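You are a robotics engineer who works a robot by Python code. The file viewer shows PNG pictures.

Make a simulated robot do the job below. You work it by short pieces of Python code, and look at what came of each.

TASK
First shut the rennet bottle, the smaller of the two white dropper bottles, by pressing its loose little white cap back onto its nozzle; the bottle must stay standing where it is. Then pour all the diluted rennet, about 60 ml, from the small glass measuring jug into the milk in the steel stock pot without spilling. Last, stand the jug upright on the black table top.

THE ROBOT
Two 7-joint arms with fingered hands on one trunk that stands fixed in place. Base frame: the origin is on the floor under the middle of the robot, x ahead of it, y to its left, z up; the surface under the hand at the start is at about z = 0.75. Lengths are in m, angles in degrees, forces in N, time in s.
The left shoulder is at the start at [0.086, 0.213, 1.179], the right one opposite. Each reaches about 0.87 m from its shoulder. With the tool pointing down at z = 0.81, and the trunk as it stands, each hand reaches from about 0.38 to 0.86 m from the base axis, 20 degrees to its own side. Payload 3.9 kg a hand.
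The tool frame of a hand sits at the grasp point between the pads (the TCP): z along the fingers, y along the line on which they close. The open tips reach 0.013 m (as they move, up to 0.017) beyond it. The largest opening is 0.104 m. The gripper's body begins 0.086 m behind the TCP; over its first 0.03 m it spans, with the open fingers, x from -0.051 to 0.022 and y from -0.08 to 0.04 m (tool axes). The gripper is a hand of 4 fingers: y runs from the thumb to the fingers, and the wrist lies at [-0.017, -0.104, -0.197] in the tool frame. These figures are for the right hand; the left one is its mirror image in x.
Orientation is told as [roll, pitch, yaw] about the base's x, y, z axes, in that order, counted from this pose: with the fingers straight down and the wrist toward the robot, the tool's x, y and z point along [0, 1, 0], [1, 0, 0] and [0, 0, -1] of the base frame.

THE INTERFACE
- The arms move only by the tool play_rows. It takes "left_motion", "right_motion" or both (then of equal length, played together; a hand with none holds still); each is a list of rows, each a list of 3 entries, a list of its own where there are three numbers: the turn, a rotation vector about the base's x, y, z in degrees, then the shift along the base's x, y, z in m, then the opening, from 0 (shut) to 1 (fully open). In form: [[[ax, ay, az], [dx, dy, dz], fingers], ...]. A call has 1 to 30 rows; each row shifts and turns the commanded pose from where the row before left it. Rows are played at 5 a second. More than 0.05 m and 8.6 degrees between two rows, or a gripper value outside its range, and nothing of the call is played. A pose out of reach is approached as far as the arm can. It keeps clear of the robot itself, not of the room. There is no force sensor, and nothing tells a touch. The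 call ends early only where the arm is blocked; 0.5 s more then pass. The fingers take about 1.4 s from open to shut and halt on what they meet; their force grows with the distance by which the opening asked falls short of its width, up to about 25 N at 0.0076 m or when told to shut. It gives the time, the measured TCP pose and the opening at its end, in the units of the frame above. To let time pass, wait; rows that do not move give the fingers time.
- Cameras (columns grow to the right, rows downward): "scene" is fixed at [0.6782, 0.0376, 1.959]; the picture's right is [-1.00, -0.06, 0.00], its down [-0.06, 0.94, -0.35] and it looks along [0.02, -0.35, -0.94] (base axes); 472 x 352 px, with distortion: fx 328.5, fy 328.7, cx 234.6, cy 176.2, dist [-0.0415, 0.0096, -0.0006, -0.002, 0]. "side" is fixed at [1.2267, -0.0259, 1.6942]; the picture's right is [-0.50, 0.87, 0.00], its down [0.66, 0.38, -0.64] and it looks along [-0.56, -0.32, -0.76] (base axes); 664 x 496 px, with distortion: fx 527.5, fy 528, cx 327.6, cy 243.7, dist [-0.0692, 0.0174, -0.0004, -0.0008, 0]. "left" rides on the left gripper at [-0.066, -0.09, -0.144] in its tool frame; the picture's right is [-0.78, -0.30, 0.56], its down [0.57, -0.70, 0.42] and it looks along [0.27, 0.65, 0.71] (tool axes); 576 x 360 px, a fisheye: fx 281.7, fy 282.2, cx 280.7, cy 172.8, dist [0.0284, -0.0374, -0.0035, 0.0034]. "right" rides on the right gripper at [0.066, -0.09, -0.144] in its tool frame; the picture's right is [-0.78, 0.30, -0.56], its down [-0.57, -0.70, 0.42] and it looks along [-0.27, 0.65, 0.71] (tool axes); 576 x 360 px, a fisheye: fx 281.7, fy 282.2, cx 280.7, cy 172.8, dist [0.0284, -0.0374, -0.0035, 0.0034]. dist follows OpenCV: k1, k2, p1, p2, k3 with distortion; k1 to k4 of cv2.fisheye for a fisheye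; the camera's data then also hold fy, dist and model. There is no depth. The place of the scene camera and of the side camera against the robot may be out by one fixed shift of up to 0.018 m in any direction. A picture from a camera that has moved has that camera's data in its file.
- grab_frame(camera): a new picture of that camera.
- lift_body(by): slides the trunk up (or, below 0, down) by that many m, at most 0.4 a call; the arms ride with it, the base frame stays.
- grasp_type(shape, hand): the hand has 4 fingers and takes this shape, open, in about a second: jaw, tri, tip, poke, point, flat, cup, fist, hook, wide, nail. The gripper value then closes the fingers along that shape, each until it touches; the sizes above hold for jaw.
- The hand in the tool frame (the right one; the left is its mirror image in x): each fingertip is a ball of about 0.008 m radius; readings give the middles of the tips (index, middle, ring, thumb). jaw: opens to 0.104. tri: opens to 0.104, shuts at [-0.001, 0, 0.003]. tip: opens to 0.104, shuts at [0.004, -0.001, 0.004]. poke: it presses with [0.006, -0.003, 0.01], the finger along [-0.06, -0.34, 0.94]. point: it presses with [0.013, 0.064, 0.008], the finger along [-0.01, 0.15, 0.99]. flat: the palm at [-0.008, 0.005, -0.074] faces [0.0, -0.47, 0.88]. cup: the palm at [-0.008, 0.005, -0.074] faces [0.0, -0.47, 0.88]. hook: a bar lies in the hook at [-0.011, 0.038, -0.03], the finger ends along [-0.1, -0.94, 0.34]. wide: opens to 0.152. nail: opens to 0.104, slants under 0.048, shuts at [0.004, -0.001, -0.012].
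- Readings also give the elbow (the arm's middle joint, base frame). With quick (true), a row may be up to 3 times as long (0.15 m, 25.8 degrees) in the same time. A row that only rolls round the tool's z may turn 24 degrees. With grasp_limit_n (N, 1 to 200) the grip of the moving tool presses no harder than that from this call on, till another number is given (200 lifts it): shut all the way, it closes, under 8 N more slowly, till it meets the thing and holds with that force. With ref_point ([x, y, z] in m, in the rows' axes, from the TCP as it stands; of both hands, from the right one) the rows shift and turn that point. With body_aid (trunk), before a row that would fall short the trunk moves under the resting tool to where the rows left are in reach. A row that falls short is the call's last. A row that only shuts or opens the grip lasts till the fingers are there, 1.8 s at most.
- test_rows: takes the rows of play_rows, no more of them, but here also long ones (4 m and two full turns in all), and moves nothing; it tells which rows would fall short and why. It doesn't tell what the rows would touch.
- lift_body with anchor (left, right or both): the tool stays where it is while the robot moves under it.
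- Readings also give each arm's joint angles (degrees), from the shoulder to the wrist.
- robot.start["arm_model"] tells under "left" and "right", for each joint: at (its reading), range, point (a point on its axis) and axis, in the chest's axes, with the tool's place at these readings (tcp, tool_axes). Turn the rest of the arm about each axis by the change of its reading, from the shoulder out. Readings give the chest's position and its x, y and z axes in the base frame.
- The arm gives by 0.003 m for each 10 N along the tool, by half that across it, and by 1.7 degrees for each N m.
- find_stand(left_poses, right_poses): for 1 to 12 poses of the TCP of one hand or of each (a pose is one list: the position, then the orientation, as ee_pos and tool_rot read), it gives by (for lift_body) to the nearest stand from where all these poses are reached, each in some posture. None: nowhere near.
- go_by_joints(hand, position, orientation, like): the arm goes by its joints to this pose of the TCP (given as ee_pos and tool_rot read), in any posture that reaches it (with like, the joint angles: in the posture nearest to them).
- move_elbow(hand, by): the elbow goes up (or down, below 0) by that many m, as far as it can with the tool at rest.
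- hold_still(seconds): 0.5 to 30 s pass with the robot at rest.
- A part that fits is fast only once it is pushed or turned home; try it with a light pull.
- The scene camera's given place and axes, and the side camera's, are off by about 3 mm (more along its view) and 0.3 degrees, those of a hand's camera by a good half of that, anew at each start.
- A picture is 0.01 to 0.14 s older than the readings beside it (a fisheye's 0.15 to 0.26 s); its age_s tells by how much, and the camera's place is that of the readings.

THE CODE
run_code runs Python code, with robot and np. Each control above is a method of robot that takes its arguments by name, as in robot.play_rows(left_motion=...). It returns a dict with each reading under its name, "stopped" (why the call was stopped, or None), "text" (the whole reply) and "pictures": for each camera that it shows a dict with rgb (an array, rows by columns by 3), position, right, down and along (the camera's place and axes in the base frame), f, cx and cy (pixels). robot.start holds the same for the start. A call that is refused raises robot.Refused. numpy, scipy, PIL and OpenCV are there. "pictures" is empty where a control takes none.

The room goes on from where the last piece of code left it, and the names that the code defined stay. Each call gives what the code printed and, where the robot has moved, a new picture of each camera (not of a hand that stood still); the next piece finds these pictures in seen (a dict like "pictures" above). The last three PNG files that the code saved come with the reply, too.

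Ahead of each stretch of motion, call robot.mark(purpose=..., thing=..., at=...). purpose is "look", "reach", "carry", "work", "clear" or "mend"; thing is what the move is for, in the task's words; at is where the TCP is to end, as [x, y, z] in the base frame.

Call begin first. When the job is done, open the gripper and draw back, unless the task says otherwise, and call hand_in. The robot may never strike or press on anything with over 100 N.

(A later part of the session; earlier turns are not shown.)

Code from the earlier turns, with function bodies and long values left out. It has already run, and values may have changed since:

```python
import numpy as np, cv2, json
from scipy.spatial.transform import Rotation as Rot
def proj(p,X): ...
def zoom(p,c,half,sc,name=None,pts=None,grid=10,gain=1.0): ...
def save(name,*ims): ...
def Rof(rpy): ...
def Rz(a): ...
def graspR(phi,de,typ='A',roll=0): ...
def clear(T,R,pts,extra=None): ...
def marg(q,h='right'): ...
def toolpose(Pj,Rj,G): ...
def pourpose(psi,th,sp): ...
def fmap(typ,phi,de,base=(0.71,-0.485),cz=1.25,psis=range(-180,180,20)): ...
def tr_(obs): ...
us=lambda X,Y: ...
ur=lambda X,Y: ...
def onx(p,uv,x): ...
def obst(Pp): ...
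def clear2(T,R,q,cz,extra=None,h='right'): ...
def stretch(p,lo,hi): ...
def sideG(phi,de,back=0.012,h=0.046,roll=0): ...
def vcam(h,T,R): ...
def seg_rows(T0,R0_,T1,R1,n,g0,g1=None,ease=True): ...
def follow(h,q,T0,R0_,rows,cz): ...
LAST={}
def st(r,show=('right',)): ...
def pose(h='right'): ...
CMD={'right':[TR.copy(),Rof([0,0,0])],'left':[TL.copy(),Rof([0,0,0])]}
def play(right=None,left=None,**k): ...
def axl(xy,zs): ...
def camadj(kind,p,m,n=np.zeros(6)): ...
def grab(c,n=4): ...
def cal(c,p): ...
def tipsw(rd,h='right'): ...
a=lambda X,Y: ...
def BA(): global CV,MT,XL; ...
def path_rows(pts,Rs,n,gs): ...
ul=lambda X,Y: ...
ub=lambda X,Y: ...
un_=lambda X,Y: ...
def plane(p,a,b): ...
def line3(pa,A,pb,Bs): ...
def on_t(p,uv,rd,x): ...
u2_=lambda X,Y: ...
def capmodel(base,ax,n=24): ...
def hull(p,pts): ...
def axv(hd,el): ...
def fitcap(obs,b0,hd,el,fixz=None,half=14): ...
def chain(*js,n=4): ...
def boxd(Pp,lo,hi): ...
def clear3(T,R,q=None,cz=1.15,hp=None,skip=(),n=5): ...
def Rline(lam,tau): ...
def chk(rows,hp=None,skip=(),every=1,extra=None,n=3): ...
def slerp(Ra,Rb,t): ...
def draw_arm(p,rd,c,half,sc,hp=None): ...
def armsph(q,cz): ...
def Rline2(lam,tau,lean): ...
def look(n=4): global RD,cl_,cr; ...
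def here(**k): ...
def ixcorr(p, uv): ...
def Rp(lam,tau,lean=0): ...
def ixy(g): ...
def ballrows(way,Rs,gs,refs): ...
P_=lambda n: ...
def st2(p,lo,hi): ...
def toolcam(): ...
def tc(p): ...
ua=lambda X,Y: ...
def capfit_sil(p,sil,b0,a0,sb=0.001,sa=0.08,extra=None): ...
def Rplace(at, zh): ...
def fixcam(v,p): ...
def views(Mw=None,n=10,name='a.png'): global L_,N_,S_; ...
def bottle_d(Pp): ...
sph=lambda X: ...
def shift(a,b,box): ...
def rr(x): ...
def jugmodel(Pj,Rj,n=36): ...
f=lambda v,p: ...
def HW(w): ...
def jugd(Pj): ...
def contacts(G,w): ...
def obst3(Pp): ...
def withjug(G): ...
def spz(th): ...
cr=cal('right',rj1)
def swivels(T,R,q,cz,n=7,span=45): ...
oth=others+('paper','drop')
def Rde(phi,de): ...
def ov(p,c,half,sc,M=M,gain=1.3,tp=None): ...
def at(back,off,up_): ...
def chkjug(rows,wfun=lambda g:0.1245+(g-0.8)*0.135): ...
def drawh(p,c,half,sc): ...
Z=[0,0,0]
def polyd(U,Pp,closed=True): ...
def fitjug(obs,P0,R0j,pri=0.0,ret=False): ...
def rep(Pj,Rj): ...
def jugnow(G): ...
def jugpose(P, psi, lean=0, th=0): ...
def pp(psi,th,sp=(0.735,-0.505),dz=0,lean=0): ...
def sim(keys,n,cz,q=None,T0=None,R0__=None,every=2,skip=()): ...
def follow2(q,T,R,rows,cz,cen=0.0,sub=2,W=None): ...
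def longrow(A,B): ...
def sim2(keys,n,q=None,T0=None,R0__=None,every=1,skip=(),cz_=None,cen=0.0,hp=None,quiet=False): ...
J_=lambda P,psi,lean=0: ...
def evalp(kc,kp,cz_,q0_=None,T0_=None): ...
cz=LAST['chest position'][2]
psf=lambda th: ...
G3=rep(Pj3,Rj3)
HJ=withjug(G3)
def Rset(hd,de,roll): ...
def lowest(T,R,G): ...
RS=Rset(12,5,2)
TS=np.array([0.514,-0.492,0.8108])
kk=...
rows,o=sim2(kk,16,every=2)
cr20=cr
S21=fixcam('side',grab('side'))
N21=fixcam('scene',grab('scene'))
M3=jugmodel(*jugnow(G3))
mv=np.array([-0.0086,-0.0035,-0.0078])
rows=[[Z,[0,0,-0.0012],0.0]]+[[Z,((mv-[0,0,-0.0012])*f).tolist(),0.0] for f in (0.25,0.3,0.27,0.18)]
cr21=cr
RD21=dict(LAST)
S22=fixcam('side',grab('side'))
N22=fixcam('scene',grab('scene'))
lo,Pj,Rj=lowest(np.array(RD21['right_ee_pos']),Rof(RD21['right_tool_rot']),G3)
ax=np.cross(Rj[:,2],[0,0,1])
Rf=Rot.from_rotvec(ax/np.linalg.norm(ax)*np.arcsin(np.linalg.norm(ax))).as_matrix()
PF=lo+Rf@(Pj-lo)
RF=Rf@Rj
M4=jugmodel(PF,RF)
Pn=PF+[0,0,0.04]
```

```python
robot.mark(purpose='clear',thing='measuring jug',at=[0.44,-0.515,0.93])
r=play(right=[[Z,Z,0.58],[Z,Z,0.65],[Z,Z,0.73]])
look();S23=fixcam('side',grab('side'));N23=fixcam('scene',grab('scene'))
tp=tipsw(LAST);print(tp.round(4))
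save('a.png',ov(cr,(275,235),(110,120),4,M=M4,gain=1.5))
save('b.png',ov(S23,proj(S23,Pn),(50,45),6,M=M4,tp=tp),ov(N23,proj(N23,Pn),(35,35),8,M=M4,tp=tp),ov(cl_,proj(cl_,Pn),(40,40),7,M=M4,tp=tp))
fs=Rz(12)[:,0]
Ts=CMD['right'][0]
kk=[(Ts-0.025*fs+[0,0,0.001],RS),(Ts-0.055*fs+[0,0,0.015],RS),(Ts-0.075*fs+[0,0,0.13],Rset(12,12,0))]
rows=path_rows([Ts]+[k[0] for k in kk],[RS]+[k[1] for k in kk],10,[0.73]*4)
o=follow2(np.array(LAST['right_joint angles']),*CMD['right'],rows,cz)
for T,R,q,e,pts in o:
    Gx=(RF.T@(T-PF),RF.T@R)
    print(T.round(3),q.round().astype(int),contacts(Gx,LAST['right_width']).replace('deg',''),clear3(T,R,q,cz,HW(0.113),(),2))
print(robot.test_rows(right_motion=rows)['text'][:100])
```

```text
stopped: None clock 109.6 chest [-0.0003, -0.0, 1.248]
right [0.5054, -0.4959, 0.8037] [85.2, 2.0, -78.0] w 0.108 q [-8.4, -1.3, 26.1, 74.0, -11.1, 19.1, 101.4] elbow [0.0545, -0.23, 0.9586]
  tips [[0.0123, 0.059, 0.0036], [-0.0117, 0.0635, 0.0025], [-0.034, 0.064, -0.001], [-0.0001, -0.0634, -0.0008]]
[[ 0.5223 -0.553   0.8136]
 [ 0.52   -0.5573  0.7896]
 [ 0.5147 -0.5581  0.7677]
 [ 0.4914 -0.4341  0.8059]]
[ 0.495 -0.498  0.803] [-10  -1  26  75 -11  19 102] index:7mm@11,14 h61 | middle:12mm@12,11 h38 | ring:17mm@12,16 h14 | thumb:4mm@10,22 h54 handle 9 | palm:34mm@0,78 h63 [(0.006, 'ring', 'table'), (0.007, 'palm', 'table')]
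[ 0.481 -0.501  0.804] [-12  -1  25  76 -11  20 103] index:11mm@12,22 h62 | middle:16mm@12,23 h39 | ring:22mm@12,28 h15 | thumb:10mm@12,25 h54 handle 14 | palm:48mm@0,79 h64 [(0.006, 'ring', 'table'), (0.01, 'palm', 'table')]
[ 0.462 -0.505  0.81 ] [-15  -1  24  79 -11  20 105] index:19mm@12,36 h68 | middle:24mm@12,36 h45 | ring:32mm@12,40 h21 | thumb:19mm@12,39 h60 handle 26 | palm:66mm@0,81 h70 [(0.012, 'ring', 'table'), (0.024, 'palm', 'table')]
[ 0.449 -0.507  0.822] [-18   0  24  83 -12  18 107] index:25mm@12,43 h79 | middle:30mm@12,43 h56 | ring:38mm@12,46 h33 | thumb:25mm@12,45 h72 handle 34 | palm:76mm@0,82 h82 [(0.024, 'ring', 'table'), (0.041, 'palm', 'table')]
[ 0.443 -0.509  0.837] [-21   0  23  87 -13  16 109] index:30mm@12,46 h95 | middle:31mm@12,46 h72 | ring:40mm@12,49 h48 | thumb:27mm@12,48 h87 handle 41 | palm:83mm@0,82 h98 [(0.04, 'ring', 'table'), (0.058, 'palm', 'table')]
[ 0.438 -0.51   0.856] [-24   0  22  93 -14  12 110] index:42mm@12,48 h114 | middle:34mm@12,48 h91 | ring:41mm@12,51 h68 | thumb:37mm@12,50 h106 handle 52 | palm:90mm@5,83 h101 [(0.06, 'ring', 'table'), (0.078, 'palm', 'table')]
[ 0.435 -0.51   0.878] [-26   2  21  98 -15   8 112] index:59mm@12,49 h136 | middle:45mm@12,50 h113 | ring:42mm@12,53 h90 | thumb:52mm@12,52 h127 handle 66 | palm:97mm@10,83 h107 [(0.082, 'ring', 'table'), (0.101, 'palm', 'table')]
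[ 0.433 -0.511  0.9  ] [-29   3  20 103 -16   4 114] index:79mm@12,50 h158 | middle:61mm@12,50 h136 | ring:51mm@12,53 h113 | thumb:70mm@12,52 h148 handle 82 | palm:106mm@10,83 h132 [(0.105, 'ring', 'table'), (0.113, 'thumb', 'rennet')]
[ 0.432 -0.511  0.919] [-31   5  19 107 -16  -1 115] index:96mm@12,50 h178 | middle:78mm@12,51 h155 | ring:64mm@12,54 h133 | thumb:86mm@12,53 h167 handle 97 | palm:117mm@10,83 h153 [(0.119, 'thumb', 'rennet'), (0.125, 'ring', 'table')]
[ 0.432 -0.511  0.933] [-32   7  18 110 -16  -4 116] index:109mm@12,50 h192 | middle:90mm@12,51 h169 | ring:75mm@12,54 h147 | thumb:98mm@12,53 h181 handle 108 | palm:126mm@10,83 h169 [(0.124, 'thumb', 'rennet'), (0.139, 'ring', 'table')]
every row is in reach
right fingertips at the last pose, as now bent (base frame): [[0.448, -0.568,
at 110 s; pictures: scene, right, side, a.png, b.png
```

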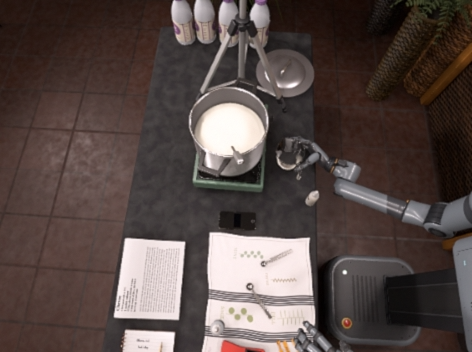

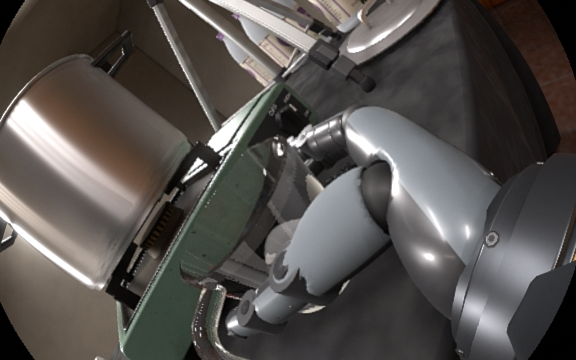

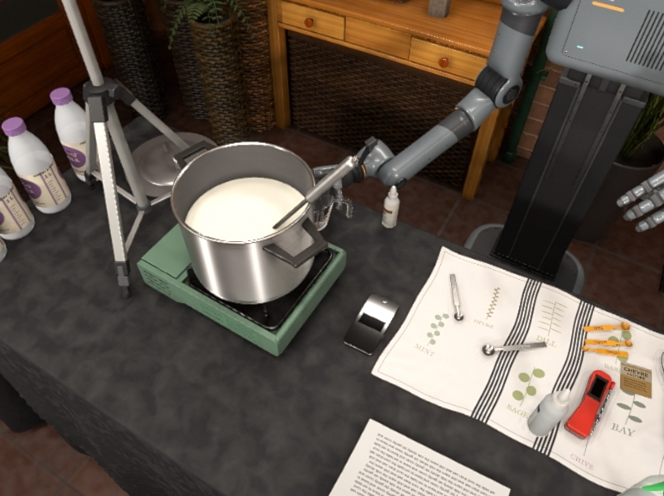

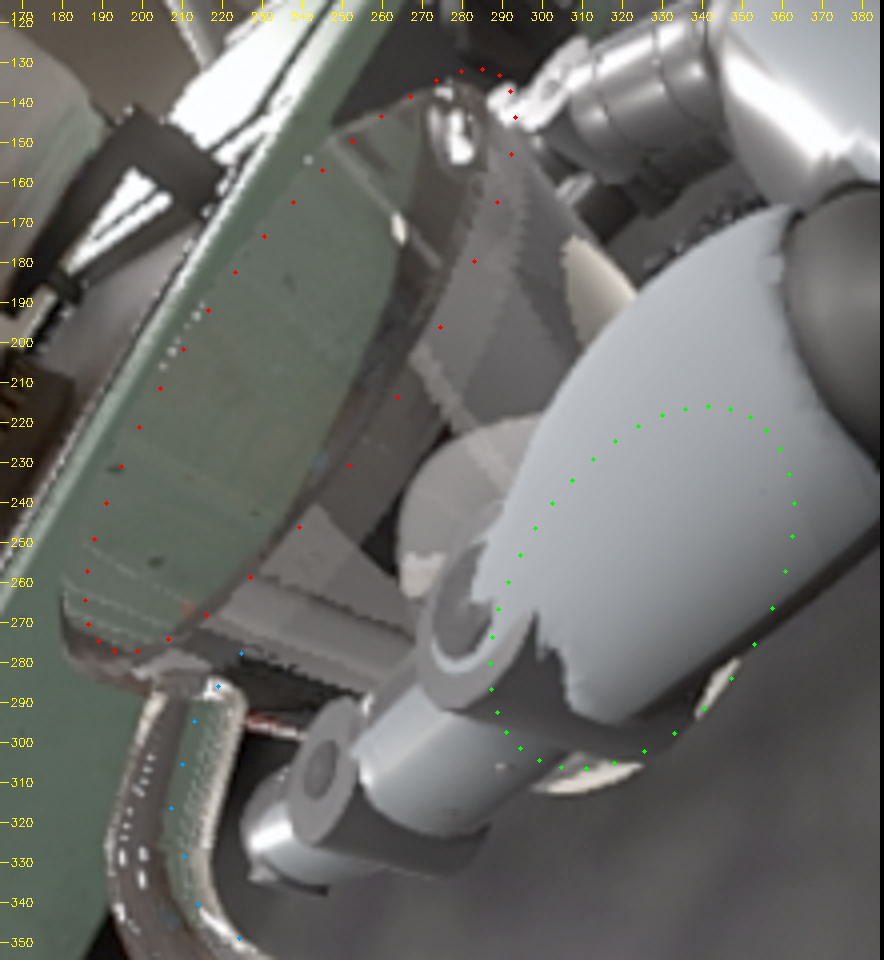

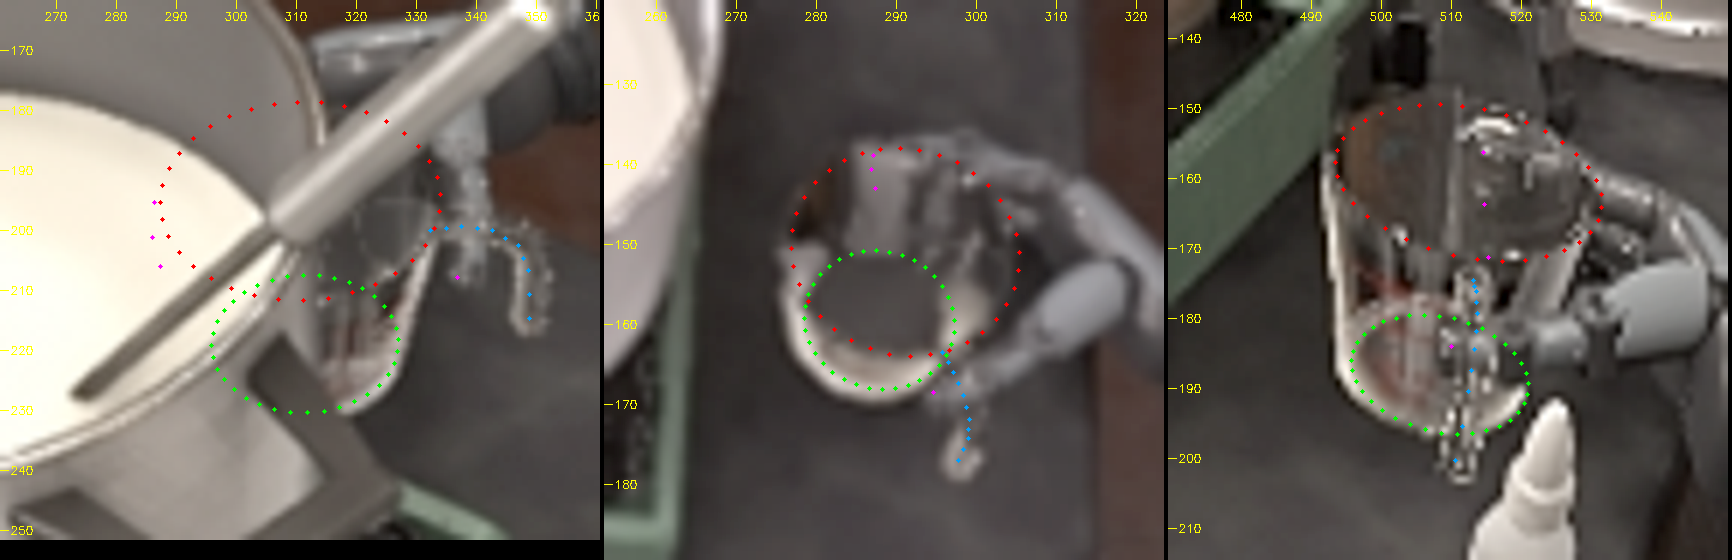

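```python
gs=[0.75,0.75,0.75,0.78,0.84,0.9,0.95,1,1,1]
rows=[[w,d,g] for (w,d,_),g in zip(rows,gs)]
r=play(right=rows)
print(here(hp=HW(0.15)))
look();S24=fixcam('side',grab('side'));N24=fixcam('scene',grab('scene'))
save('a.png',zoom(cr,proj(cr,Pn),(90,80),4,gain=1.5),zoom(cl_,(515,190),(55,70),5,gain=1.3))
save('b.png',zoom(S24,(350,205),(60,50),7,gain=1.3),zoom(N24,(295,175),(45,45),8,gain=1.4))
```

```text
stopped: None clock 112.0 chest [-0.0004, 0.0001, 1.2479]
right [0.4305, -0.5105, 0.9338] [77.8, 0.2, -78.2] w 0.151 q [-32.0, 6.5, 18.0, 110.9, -13.7, -4.2, 113.7] elbow [-0.0681, -0.2563, 0.991]
  tips [[0.0152, 0.083, -0.0153], [-0.0112, 0.0843, -0.0134], [-0.0373, 0.0828, -0.0165], [0.0004, -0.0843, -0.0137]]
[(0.109, 'thumb', 'rennet'), (0.14, 'ring', 'table'), (0.141, 'ring', 'knob'), (0.145, 'middle', 'knob'), (0.156, 'index', 'knob')]
at 112 s; pictures: scene, right, side, a.png, b.png
```

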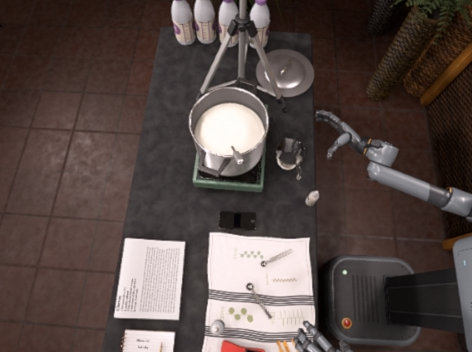

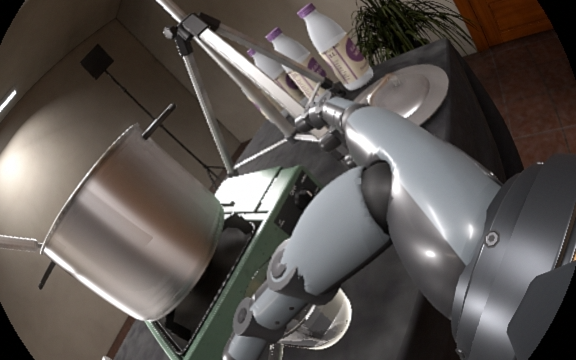

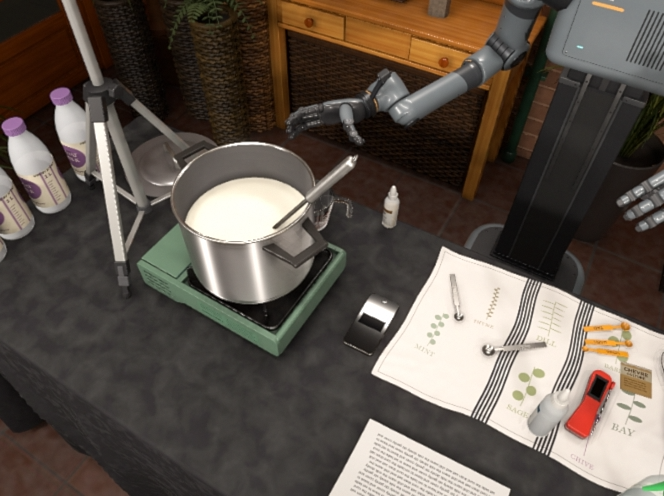

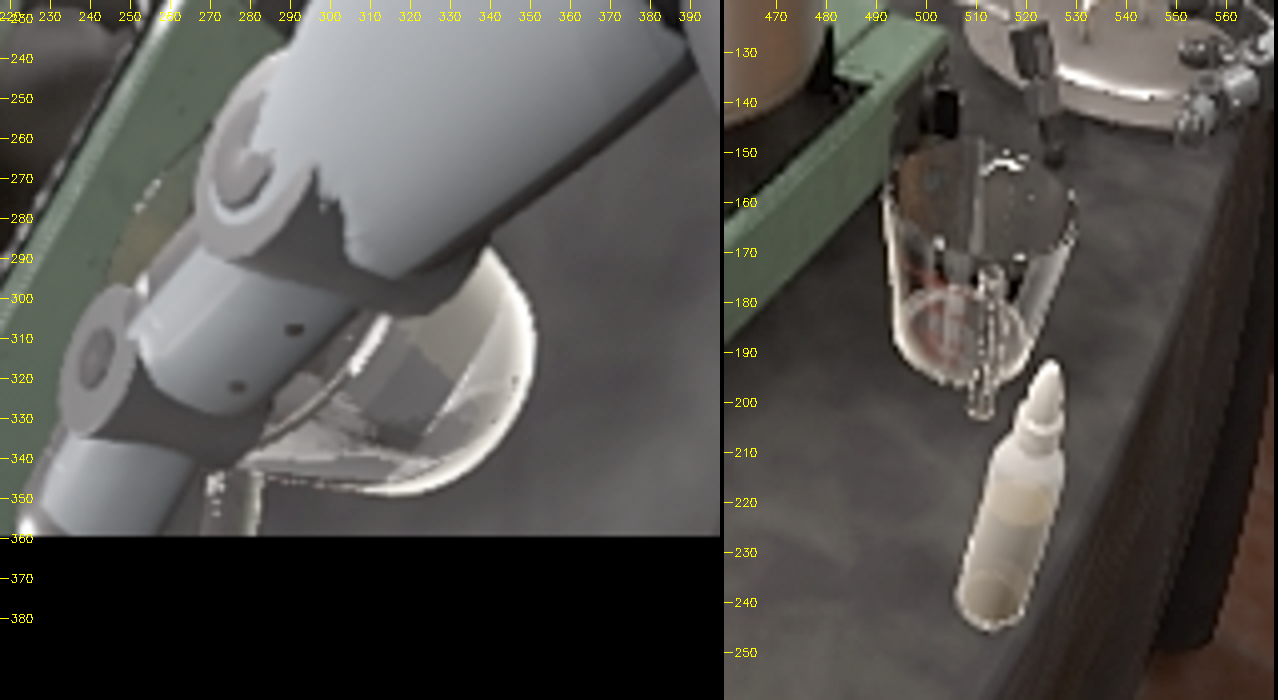

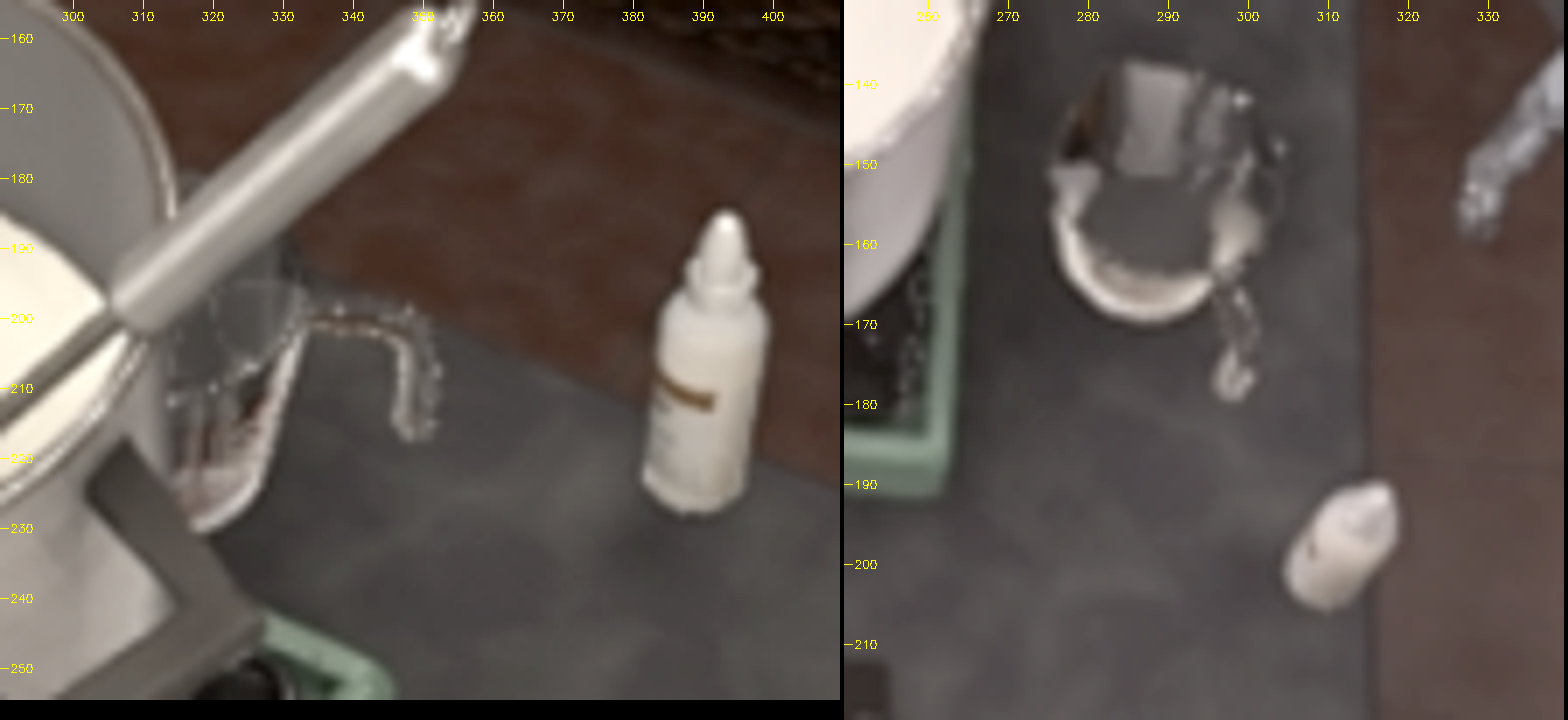

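```python
st0=robot.start['pictures']
def dif(a,b):
    a=cv2.GaussianBlur(a.astype(np.float32),(0,0),0.8);b=cv2.GaussianBlur(b.astype(np.float32),(0,0),0.8)
    b=b*np.median(a.reshape(-1,3),0)/np.median(b.reshape(-1,3),0)
    return np.clip(128+2.5*(b-a),0,255).astype(np.uint8)
save('a.png',st0['side']['rgb'],dif(st0['side']['rgb'],S24['rgb']))
up=lambda im:cv2.resize(im[0:352,90:350],None,fx=2,fy=2,interpolation=cv2.INTER_CUBIC)
save('b.png',up(st0['scene']['rgb']),up(N24['rgb']),up(dif(st0['scene']['rgb'],N24['rgb'])))
save('c.png',zoom(st0['side'],(390,205),(25,28),10,gain=1.2),zoom(S24,(390,205),(25,28),10,gain=1.2))
```

```text
at 112 s; pictures: a.png, b.png, c.png
```

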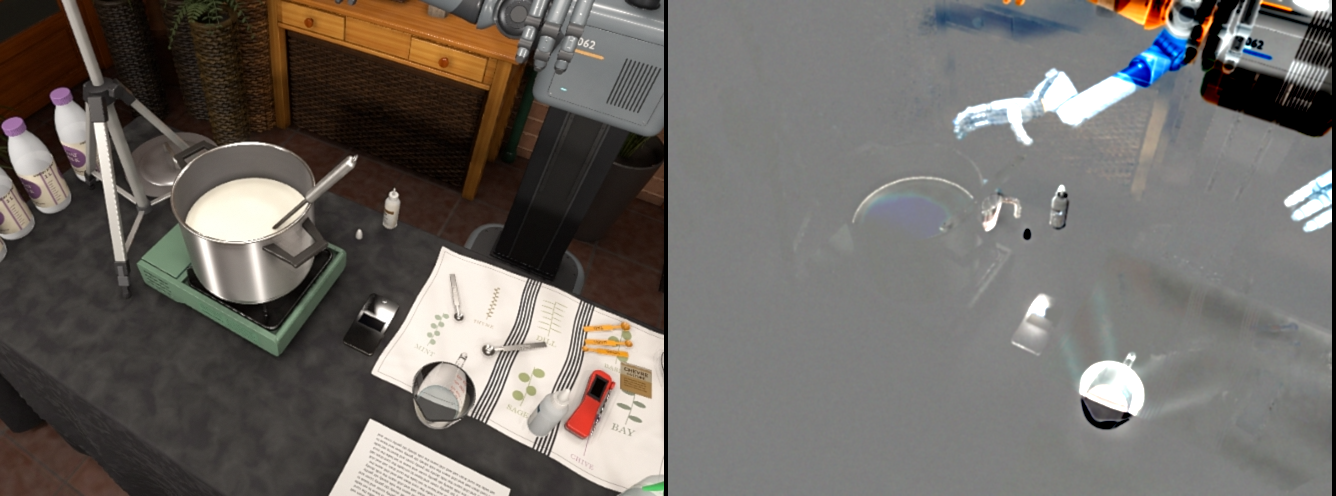

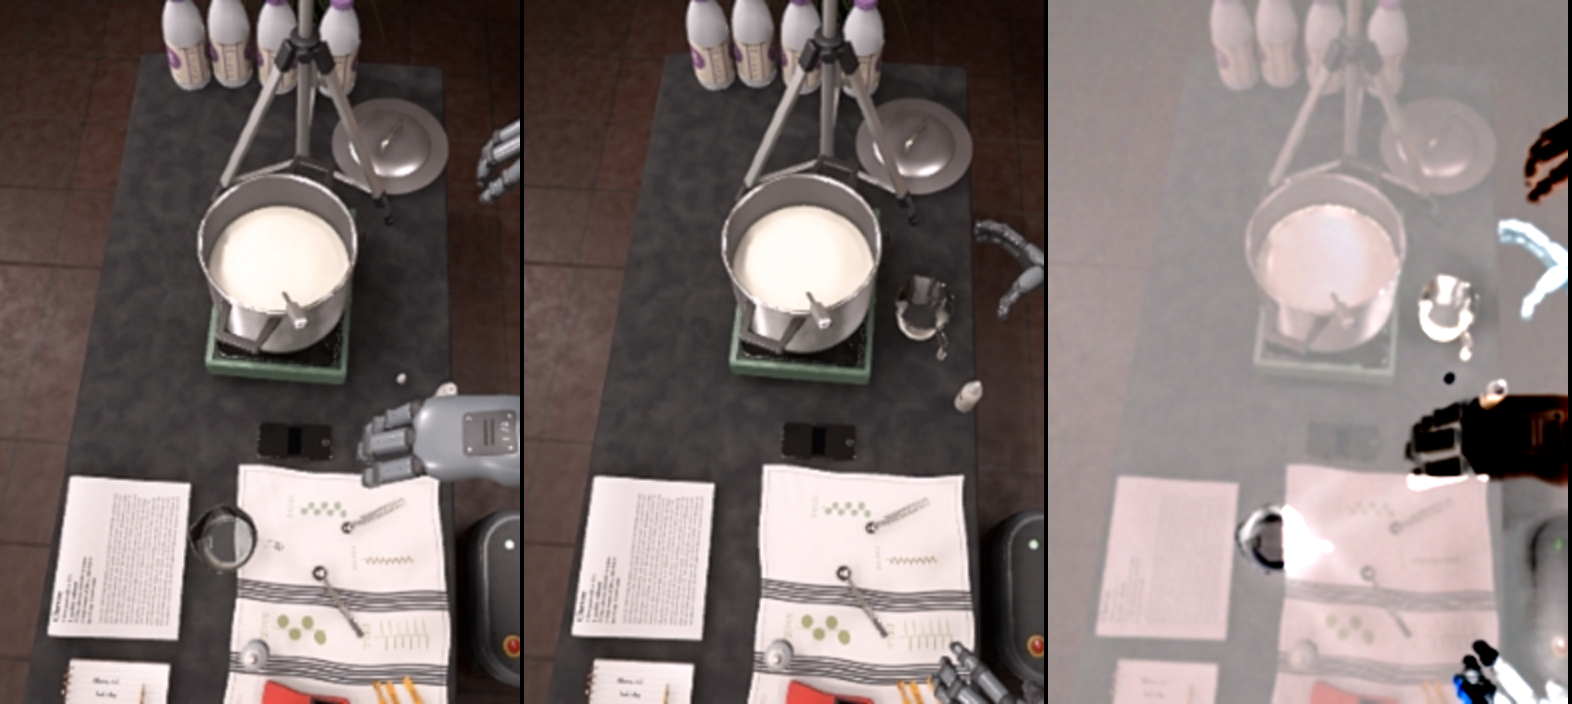

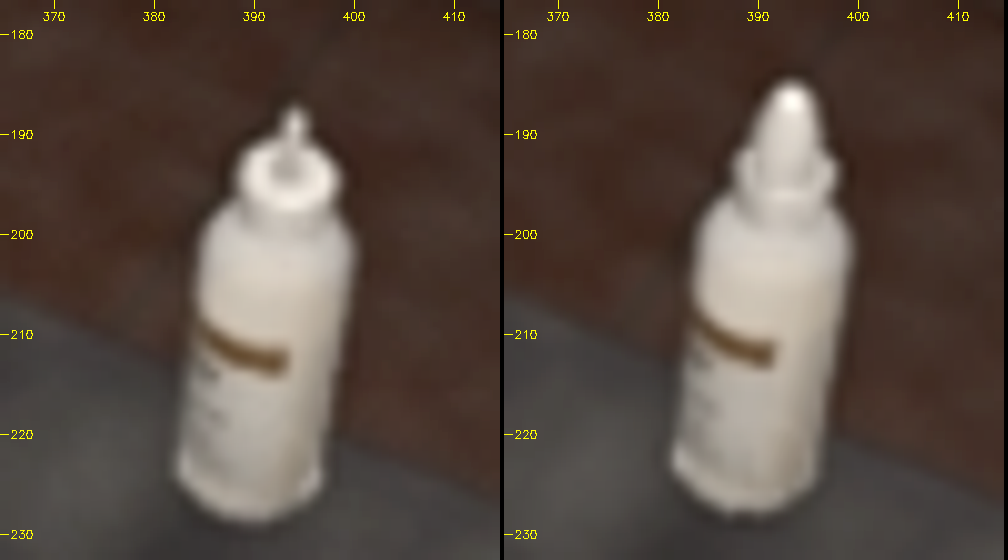

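Request:
hand_in()

```text
Handed in.
```

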